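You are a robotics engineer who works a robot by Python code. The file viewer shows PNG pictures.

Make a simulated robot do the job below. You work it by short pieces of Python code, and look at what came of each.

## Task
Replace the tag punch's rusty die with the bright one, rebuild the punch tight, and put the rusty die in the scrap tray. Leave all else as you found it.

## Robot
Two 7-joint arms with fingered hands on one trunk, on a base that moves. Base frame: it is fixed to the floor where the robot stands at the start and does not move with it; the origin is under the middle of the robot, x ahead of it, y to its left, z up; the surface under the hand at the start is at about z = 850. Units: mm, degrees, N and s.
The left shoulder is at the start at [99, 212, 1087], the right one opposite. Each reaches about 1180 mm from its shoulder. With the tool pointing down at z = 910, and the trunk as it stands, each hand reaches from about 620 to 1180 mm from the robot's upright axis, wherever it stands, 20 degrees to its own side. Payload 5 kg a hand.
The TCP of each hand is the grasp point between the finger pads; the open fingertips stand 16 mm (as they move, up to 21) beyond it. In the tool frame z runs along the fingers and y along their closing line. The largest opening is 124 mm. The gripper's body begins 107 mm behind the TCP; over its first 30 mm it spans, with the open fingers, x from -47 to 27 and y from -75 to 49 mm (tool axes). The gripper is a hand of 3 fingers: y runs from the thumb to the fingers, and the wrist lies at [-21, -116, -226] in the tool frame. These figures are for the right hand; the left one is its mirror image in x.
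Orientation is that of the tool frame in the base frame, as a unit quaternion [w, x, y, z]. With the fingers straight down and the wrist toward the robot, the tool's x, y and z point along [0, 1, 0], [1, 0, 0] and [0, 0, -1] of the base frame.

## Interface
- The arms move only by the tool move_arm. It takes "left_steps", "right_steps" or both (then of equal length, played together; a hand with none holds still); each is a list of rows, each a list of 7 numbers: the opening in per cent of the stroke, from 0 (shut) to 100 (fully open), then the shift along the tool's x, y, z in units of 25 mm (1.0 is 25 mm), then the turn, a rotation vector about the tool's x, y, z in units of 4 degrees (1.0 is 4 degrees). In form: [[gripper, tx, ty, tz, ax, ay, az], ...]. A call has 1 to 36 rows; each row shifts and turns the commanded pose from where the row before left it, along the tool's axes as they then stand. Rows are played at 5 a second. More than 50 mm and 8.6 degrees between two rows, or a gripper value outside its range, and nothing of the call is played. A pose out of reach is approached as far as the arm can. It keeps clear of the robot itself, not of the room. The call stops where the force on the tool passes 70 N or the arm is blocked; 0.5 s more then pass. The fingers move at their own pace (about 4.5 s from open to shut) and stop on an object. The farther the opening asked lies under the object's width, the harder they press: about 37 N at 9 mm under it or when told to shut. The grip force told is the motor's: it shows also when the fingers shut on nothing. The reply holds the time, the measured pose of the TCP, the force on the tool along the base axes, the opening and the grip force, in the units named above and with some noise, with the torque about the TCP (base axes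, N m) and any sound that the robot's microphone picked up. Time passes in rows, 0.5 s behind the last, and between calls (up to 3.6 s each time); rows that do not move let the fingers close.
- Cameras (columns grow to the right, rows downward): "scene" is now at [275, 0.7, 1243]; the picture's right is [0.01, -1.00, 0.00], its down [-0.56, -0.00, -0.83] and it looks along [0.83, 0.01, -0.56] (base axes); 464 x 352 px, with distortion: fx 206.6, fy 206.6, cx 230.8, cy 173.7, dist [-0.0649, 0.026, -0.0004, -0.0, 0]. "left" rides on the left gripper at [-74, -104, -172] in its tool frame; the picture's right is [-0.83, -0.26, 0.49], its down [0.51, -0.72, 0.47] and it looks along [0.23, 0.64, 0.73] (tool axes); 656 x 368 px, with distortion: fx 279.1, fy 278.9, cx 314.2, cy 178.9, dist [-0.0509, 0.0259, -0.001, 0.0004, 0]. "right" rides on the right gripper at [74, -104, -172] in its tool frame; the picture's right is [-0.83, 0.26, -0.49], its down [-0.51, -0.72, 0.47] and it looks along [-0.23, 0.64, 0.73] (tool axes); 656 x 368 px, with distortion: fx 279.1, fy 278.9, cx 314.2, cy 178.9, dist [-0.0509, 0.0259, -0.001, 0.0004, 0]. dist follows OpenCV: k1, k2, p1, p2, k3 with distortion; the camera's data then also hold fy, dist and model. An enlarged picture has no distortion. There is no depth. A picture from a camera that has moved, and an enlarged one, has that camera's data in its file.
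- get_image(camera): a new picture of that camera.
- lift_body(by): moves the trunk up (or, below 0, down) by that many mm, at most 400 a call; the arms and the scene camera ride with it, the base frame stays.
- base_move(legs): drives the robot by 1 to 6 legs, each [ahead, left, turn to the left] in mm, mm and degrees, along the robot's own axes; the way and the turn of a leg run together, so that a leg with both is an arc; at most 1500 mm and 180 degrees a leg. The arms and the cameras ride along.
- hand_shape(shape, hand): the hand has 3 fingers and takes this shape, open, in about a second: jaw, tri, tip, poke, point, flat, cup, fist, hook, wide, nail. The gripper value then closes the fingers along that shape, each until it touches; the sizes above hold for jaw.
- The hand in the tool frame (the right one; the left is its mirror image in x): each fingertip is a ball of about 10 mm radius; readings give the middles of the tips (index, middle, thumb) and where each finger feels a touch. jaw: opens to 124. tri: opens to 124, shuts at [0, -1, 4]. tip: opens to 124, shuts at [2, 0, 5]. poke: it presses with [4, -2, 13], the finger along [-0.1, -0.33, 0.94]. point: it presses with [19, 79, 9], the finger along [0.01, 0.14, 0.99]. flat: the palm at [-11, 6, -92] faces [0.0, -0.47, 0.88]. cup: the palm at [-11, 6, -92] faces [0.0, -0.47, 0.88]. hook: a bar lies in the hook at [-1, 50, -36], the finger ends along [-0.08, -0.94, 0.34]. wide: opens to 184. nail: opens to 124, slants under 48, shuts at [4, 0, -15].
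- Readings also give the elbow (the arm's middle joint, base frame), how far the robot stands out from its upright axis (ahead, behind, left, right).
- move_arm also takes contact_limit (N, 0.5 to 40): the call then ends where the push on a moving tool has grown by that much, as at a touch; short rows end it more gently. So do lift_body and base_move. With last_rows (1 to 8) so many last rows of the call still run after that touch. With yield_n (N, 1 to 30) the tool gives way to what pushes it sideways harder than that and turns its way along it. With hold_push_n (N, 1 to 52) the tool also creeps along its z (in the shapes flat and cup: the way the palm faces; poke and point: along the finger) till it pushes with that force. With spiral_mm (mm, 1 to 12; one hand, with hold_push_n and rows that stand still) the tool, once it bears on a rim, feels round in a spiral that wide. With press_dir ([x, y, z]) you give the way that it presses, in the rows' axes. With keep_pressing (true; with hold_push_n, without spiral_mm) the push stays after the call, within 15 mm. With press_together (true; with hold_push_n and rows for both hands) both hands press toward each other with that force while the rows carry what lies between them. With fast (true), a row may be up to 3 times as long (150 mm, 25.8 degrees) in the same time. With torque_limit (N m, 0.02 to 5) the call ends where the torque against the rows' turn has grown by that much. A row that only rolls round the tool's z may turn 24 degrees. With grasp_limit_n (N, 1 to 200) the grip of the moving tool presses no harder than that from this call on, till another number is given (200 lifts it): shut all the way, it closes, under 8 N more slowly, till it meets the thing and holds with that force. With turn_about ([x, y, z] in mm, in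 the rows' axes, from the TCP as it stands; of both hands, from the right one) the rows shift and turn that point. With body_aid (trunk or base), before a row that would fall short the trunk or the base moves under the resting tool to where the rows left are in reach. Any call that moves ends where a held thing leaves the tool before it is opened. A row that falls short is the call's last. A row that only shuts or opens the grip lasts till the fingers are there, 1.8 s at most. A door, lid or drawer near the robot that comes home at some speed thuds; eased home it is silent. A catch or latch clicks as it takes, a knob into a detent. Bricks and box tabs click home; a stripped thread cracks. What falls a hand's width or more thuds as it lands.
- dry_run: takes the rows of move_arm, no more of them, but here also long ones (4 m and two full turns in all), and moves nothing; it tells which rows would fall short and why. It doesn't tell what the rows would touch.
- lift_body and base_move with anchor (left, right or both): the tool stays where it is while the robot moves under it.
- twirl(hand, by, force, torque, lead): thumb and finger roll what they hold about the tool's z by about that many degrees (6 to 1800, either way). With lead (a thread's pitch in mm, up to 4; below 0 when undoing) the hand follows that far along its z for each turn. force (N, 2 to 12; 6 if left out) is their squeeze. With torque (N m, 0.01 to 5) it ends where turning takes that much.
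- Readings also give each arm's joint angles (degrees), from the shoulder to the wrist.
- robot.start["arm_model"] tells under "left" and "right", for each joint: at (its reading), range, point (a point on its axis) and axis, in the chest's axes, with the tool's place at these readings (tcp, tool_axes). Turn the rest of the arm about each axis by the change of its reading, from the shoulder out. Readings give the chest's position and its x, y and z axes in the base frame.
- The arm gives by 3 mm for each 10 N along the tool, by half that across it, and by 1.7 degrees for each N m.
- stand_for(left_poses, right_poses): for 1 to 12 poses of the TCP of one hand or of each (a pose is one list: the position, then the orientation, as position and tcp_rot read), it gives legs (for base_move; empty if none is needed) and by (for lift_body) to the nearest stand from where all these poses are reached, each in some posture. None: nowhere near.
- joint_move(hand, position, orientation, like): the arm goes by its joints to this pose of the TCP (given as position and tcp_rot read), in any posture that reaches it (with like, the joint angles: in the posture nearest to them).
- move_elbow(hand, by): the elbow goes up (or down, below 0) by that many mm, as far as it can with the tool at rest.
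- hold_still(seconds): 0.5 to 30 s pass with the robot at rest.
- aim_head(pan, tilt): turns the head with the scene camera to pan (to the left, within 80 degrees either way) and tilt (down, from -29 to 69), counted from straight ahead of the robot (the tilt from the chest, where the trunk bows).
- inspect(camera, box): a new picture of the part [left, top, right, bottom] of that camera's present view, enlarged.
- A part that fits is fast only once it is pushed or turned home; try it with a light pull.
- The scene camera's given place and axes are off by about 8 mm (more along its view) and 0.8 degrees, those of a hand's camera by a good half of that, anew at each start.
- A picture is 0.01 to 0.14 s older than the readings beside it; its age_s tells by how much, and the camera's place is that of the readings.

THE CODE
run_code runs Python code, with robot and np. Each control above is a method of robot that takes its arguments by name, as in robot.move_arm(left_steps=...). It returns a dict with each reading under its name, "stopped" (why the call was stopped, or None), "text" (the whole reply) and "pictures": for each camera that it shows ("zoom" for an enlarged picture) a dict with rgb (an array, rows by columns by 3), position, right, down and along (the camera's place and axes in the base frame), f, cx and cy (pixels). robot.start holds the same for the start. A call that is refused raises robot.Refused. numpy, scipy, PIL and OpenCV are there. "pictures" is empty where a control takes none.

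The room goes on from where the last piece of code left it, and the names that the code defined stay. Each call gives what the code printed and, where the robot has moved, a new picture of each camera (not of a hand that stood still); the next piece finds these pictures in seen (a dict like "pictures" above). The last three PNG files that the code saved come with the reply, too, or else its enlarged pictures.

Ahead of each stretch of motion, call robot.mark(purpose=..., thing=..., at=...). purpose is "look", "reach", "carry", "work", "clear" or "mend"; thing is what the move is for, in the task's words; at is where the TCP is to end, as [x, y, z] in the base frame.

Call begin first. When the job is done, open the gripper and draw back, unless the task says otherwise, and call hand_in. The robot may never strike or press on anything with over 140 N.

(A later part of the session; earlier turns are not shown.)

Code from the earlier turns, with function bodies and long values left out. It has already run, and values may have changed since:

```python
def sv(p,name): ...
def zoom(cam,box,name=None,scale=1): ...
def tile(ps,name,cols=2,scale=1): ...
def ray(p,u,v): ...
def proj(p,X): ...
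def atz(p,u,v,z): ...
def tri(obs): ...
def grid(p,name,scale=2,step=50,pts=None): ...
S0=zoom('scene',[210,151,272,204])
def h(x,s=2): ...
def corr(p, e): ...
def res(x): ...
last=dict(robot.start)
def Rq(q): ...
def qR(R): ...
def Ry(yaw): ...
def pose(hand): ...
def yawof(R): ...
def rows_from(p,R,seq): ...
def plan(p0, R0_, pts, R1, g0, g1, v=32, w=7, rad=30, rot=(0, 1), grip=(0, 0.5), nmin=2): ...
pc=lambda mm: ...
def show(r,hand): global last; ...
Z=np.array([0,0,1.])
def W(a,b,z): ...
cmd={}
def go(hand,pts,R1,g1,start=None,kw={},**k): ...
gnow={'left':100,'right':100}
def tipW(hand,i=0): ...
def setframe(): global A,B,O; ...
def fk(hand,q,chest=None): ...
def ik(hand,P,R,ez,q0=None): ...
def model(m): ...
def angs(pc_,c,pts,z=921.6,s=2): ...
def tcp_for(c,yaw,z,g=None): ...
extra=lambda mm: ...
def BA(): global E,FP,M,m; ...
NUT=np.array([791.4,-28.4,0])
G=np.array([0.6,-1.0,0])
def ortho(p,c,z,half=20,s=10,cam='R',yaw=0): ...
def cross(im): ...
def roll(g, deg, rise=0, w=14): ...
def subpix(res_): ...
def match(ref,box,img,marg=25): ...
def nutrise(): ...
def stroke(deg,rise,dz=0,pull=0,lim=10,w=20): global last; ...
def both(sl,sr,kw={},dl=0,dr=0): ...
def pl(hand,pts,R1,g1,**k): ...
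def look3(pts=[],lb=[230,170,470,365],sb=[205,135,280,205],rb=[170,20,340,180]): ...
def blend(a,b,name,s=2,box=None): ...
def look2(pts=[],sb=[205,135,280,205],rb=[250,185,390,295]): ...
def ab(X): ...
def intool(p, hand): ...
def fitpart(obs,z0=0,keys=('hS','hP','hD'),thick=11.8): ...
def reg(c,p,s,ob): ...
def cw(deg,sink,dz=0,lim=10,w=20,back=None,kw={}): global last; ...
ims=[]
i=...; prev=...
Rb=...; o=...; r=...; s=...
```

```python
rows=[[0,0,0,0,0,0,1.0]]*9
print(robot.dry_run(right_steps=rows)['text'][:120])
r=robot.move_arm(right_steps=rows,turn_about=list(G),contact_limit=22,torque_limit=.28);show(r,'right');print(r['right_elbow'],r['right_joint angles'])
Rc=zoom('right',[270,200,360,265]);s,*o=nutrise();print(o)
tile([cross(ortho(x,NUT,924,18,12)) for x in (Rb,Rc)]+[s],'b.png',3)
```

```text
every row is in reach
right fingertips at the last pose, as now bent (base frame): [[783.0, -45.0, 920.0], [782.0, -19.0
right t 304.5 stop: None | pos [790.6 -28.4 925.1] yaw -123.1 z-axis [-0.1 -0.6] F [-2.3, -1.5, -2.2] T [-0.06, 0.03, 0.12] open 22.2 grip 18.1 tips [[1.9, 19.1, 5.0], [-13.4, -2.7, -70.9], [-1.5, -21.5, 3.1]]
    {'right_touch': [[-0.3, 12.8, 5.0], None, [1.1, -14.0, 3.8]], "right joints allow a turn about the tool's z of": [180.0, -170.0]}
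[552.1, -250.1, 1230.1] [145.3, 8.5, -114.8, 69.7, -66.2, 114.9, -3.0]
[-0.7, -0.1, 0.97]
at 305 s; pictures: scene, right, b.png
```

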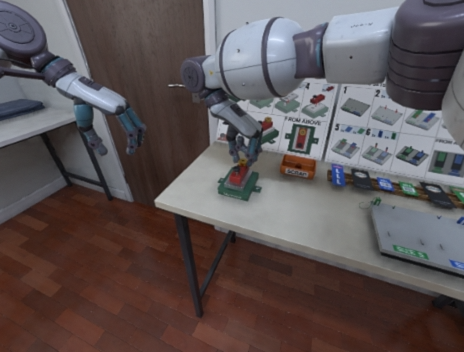

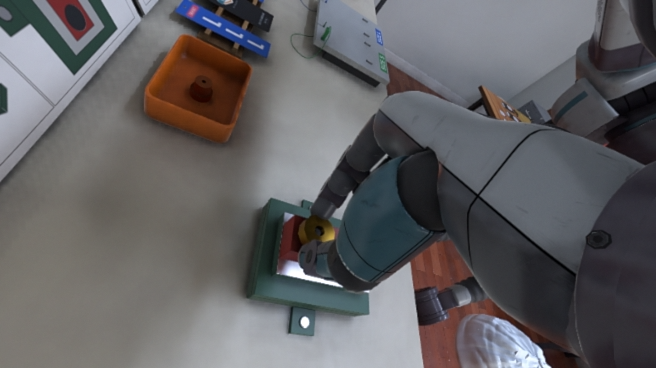

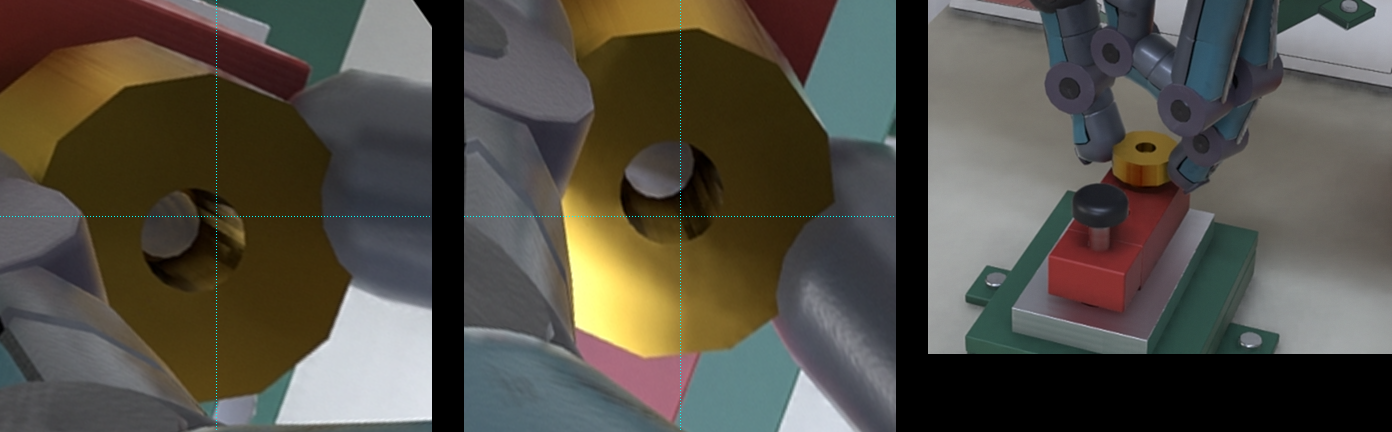

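```python
g=pc(35)
r=robot.move_arm(right_steps=[[g,0,0,0,0,0,0]]+roll(g,48,-1.2,w=16)+[[0,0,0,0,0,0,0]]*5,turn_about=list(G),contact_limit=18,grasp_limit_n=22);show(r,'right')
Ra=zoom('right',[270,200,360,265])
if not r['stopped']:
    r=robot.move_arm(right_steps=[[0,0,0,0,0,0,.75]]*12,turn_about=list(G),contact_limit=22,torque_limit=.3);show(r,'right')
    Rb=zoom('right',[270,200,360,265]);s,*o=nutrise();print(o)
    tile([cross(ortho(x,NUT,924,18,12)) for x in (Ra,Rb)]+[s],'b.png',3)
```

```text
right t 309.0 stop: None | pos [791.  -28.8 924. ] yaw -74.9 z-axis [0. 0.] F [-0.4, 0.5, 0.3] T [0.0, -0.01, 0.05] open 23.9 grip 10.1 tips [[1.9, 19.1, 5.0], [-12.0, -3.9, -70.1], [-0.1, -23.2, 3.1]]
    {'left_mean force': [-0.16, 0.12, -0.24], 'right_mean force': [0.33, -0.45, 0.23], 'right_touch': [[1.4, 12.1, 4.2], None, [1.9, -15.0, 2.3]], "right joints allow a turn about the tool's z of": [230.0, -120.0]}
right t 312.5 stop: None | pos [792.  -29.5 923.8] yaw -110.4 z-axis [ 0.1 -0.2] F [3.0, -3.5, 0.4] T [-0.07, -0.03, 0.25] open 21.5 grip 22.0 tips [[2.3, 17.8, 5.1], [-12.1, -2.9, -71.1], [-1.3, -23.1, 2.4]]
    {'right_touch': [[0.5, 12.2, 5.3], None, [-3.1, -15.1, 2.7]], "right joints allow a turn about the tool's z of": [190.0, -160.0]}
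[-0.69, -0.08, 0.96]
at 312 s; pictures: scene, right, b.png
```

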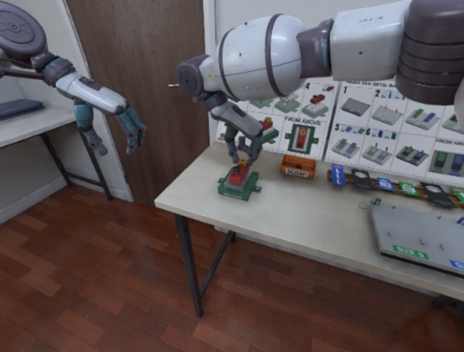

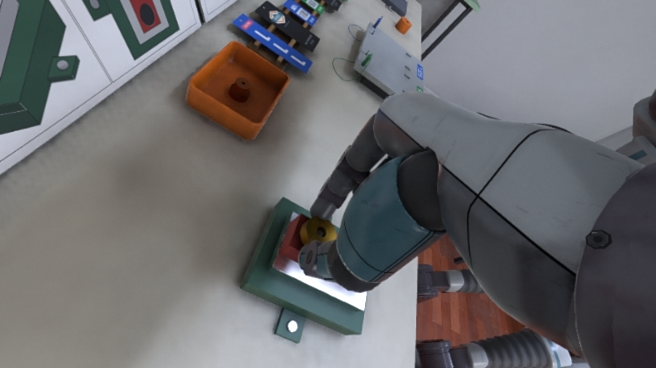

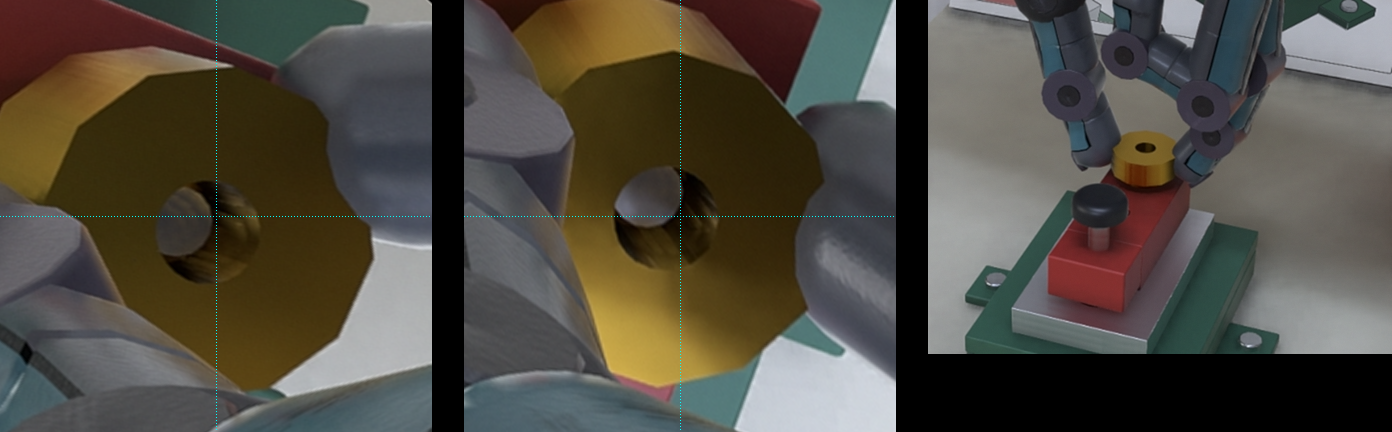

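```python
r=robot.move_arm(right_steps=[[0,0,0,0,0,0,.625]]*4+[[0,0,0,0,0,0,0]]*2,turn_about=list(G),contact_limit=22,torque_limit=.15);show(r,'right')
Rc=zoom('right',[270,200,360,265]);s,*o=nutrise();print(o)
tile([cross(ortho(x,NUT,924,18,12)) for x in (Rb,Rc)]+[s],'b.png',3)
```

```text
right t 313.9 stop: None | pos [794.  -29.8 924.4] yaw -120.7 z-axis [-0.2 -0.6] F [7.8, -4.4, 1.4] T [-0.06, -0.04, 0.22] open 23.0 grip 22.1 tips [[2.1, 18.5, 3.8], [-12.1, -2.9, -71.1], [2.3, -20.9, 3.4]]
    {'left_mean force': [-0.13, -0.01, 0.14], 'right_mean force': [7.58, -4.82, -0.19], 'right_touch': [[-0.7, 12.9, 3.8], None, [0.4, -13.3, 3.6]], "right joints allow a turn about the tool's z of": [180.0, -170.0]}
[-0.66, -0.0, 0.95]
at 314 s; pictures: scene, right, b.png
```

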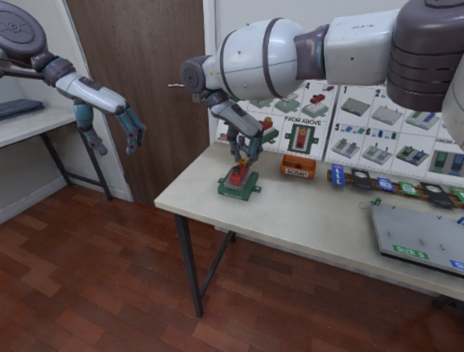

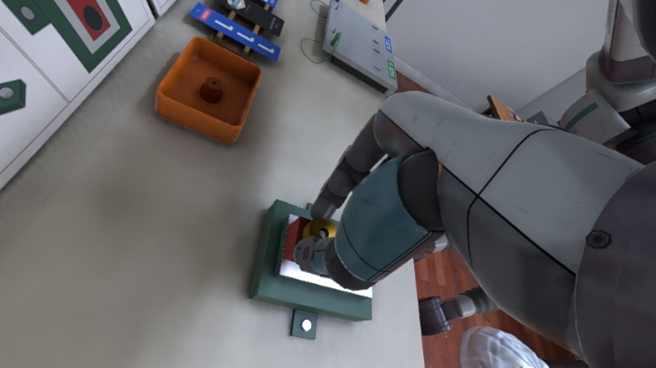

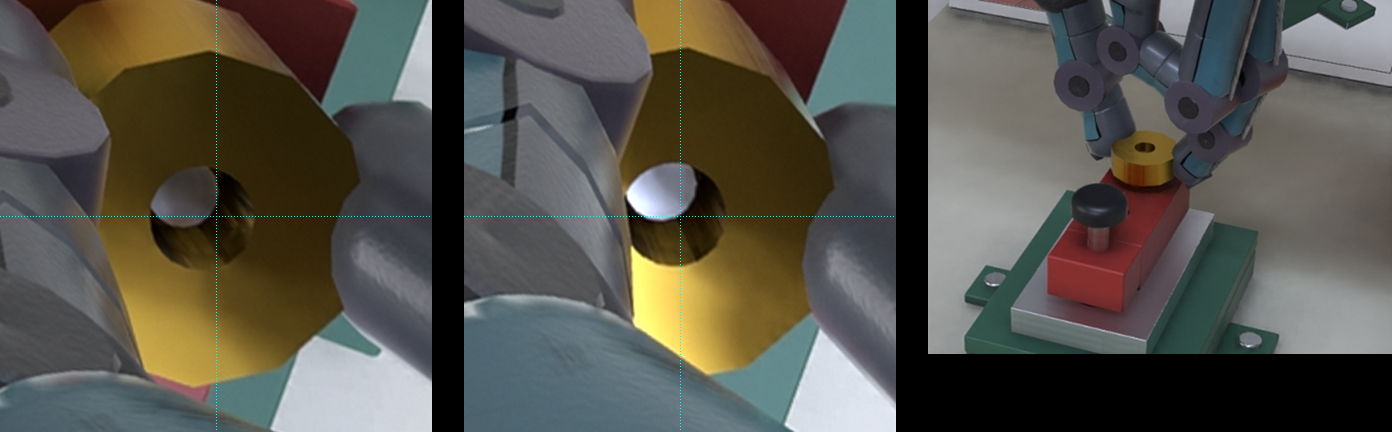

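```python
robot.mark(purpose='clear',thing='tag punch',at=[670,-215,1015])
r=robot.move_arm(right_steps=[[pc(42),0,0,0,0,0,0]]);show(r,'right');gnow['right']=pc(42);cmd['right']=None
p,R=pose('right')
r=go('right',[p+Z*75,np.array([670,-215,1015.])],Ry(0),100,rad=35,rot=(.12,1),grip=(.12,1),w=8);print(r['right_elbow'])
Sf=zoom('scene',[210,151,272,204]);blend(S0,Sf,'a.png',2)
tile([zoom('right',[60,50,360,220]),zoom('left',[235,50,345,135]),Sf,zoom('scene',[300,150,464,290])],'b.png',2)
blend(robot.start['pictures']['scene'],robot.get_image(camera='scene')['pictures']['scene'],'c.png',3)
```

```text
right t 316.5 stop: None | pos [795.6 -32.3 922.9] yaw -120.5 z-axis [ 0.  -0.7] F [-0.9, 0.2, 0.1] T [0.02, 0.01, -0.01] open 42.8 grip 0.1 tips [[1.5, 31.1, 4.4], [-12.6, -5.9, -58.2], [-0.2, -32.0, 4.3]]
    {'left_mean force': [0.05, 0.11, -0.02], 'right_mean force': [0.19, -0.05, 0.45], "right joints allow a turn about the tool's z of": [180.0, -170.0]}
right t 321.7 stop: None | pos [ 663.  -209.3 1015.3] yaw -0.5 z-axis [-0.2  0.4] F [0.4, 0.5, 0.3] T [0.02, 0.01, 0.0] open 110.7 grip 0.1 tips [[0.6, 71.1, 3.4], [-12.8, -4.3, -57.3], [0.4, -71.9, 1.9]]
    {"right joints allow a turn about the tool's z of": [300.0, -40.0]}
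[336.0, -617.0, 1186.1]
at 323 s; pictures: scene, right, a.png, b.png, c.png
```

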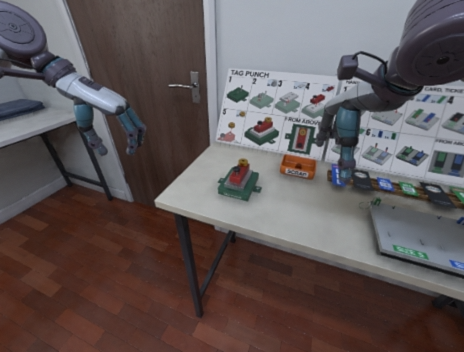

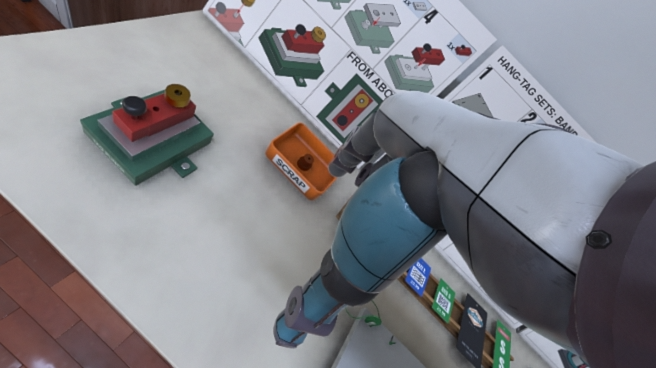

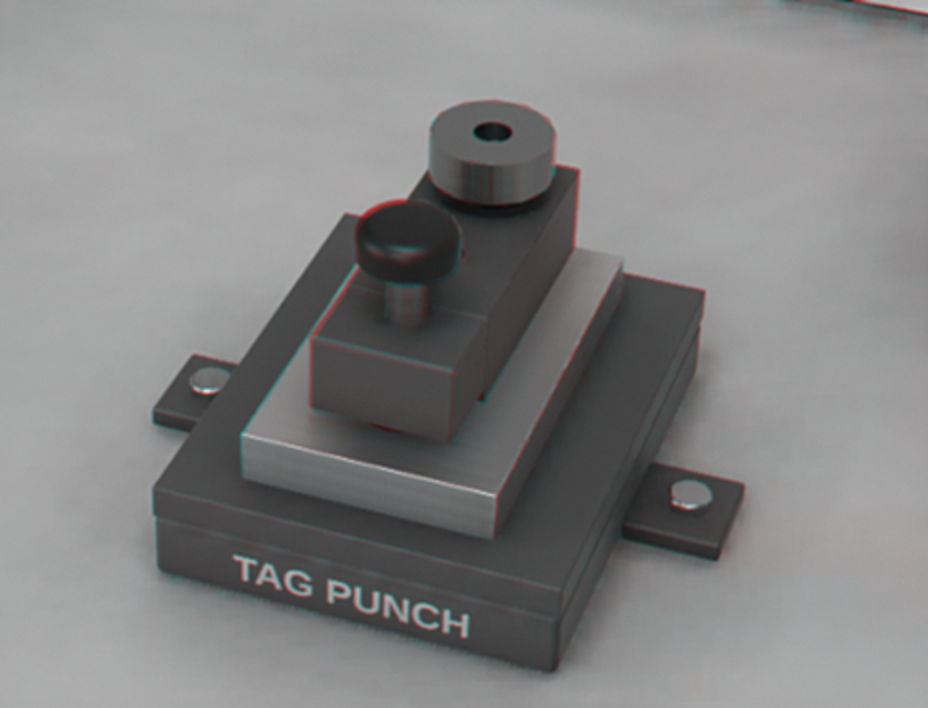

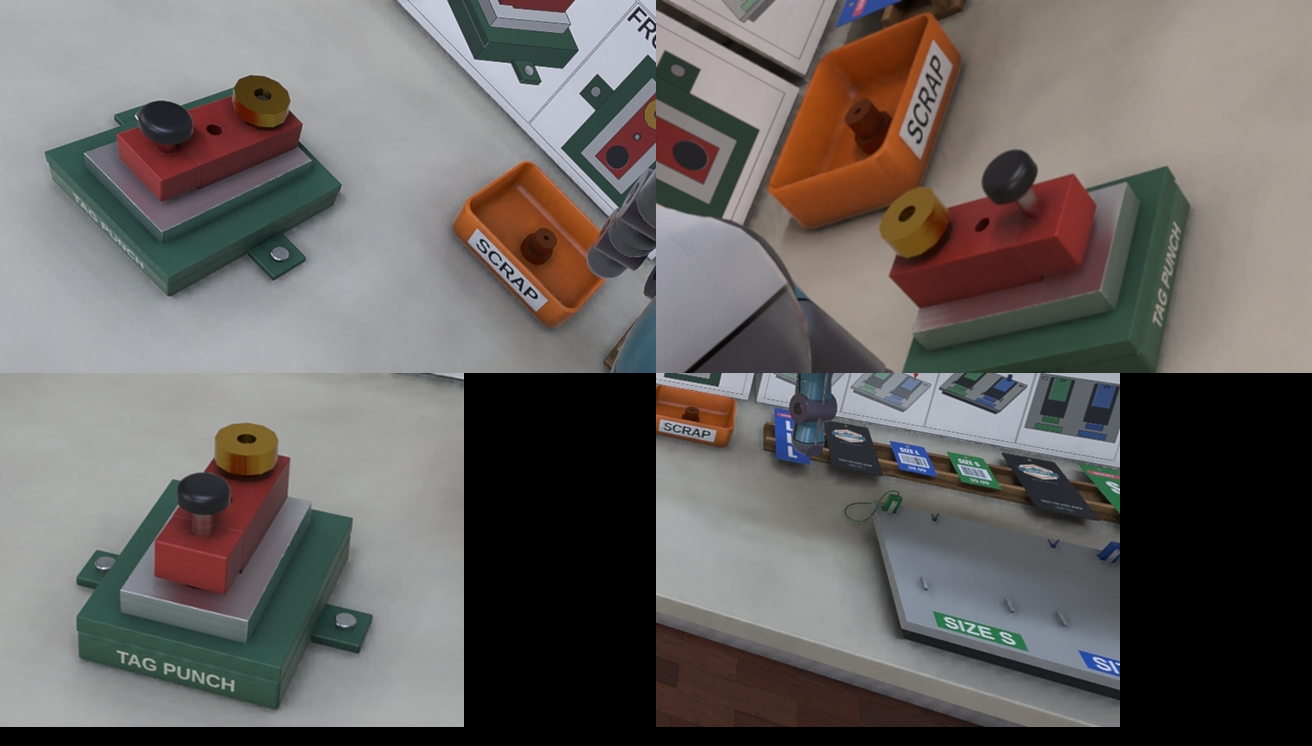

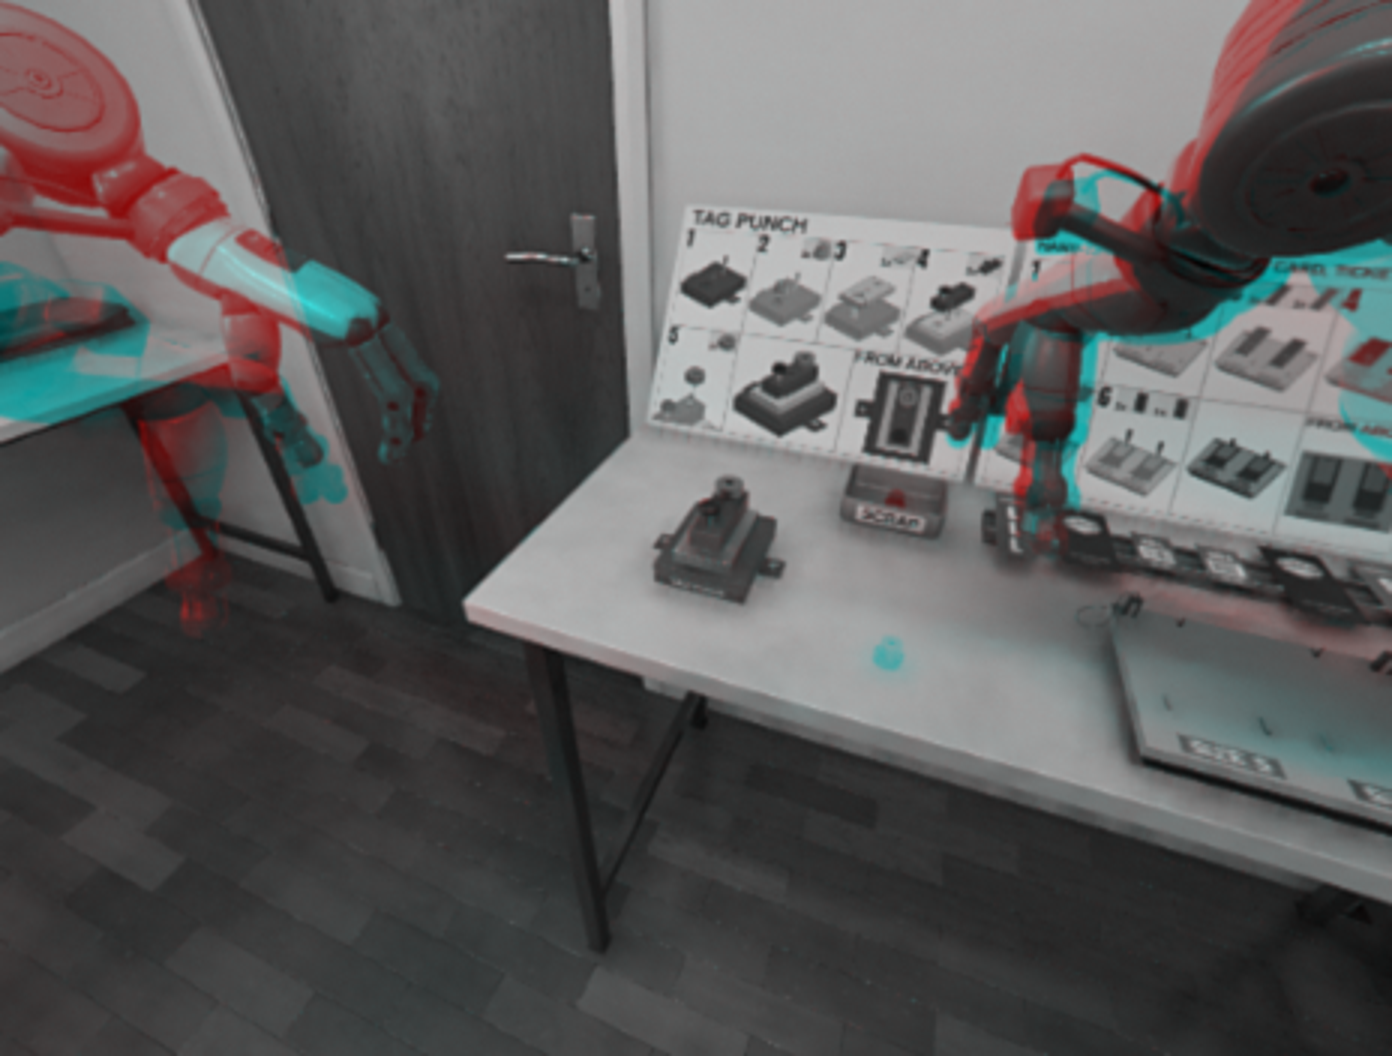

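Request:
hand_in()

```text
Handed in.
```

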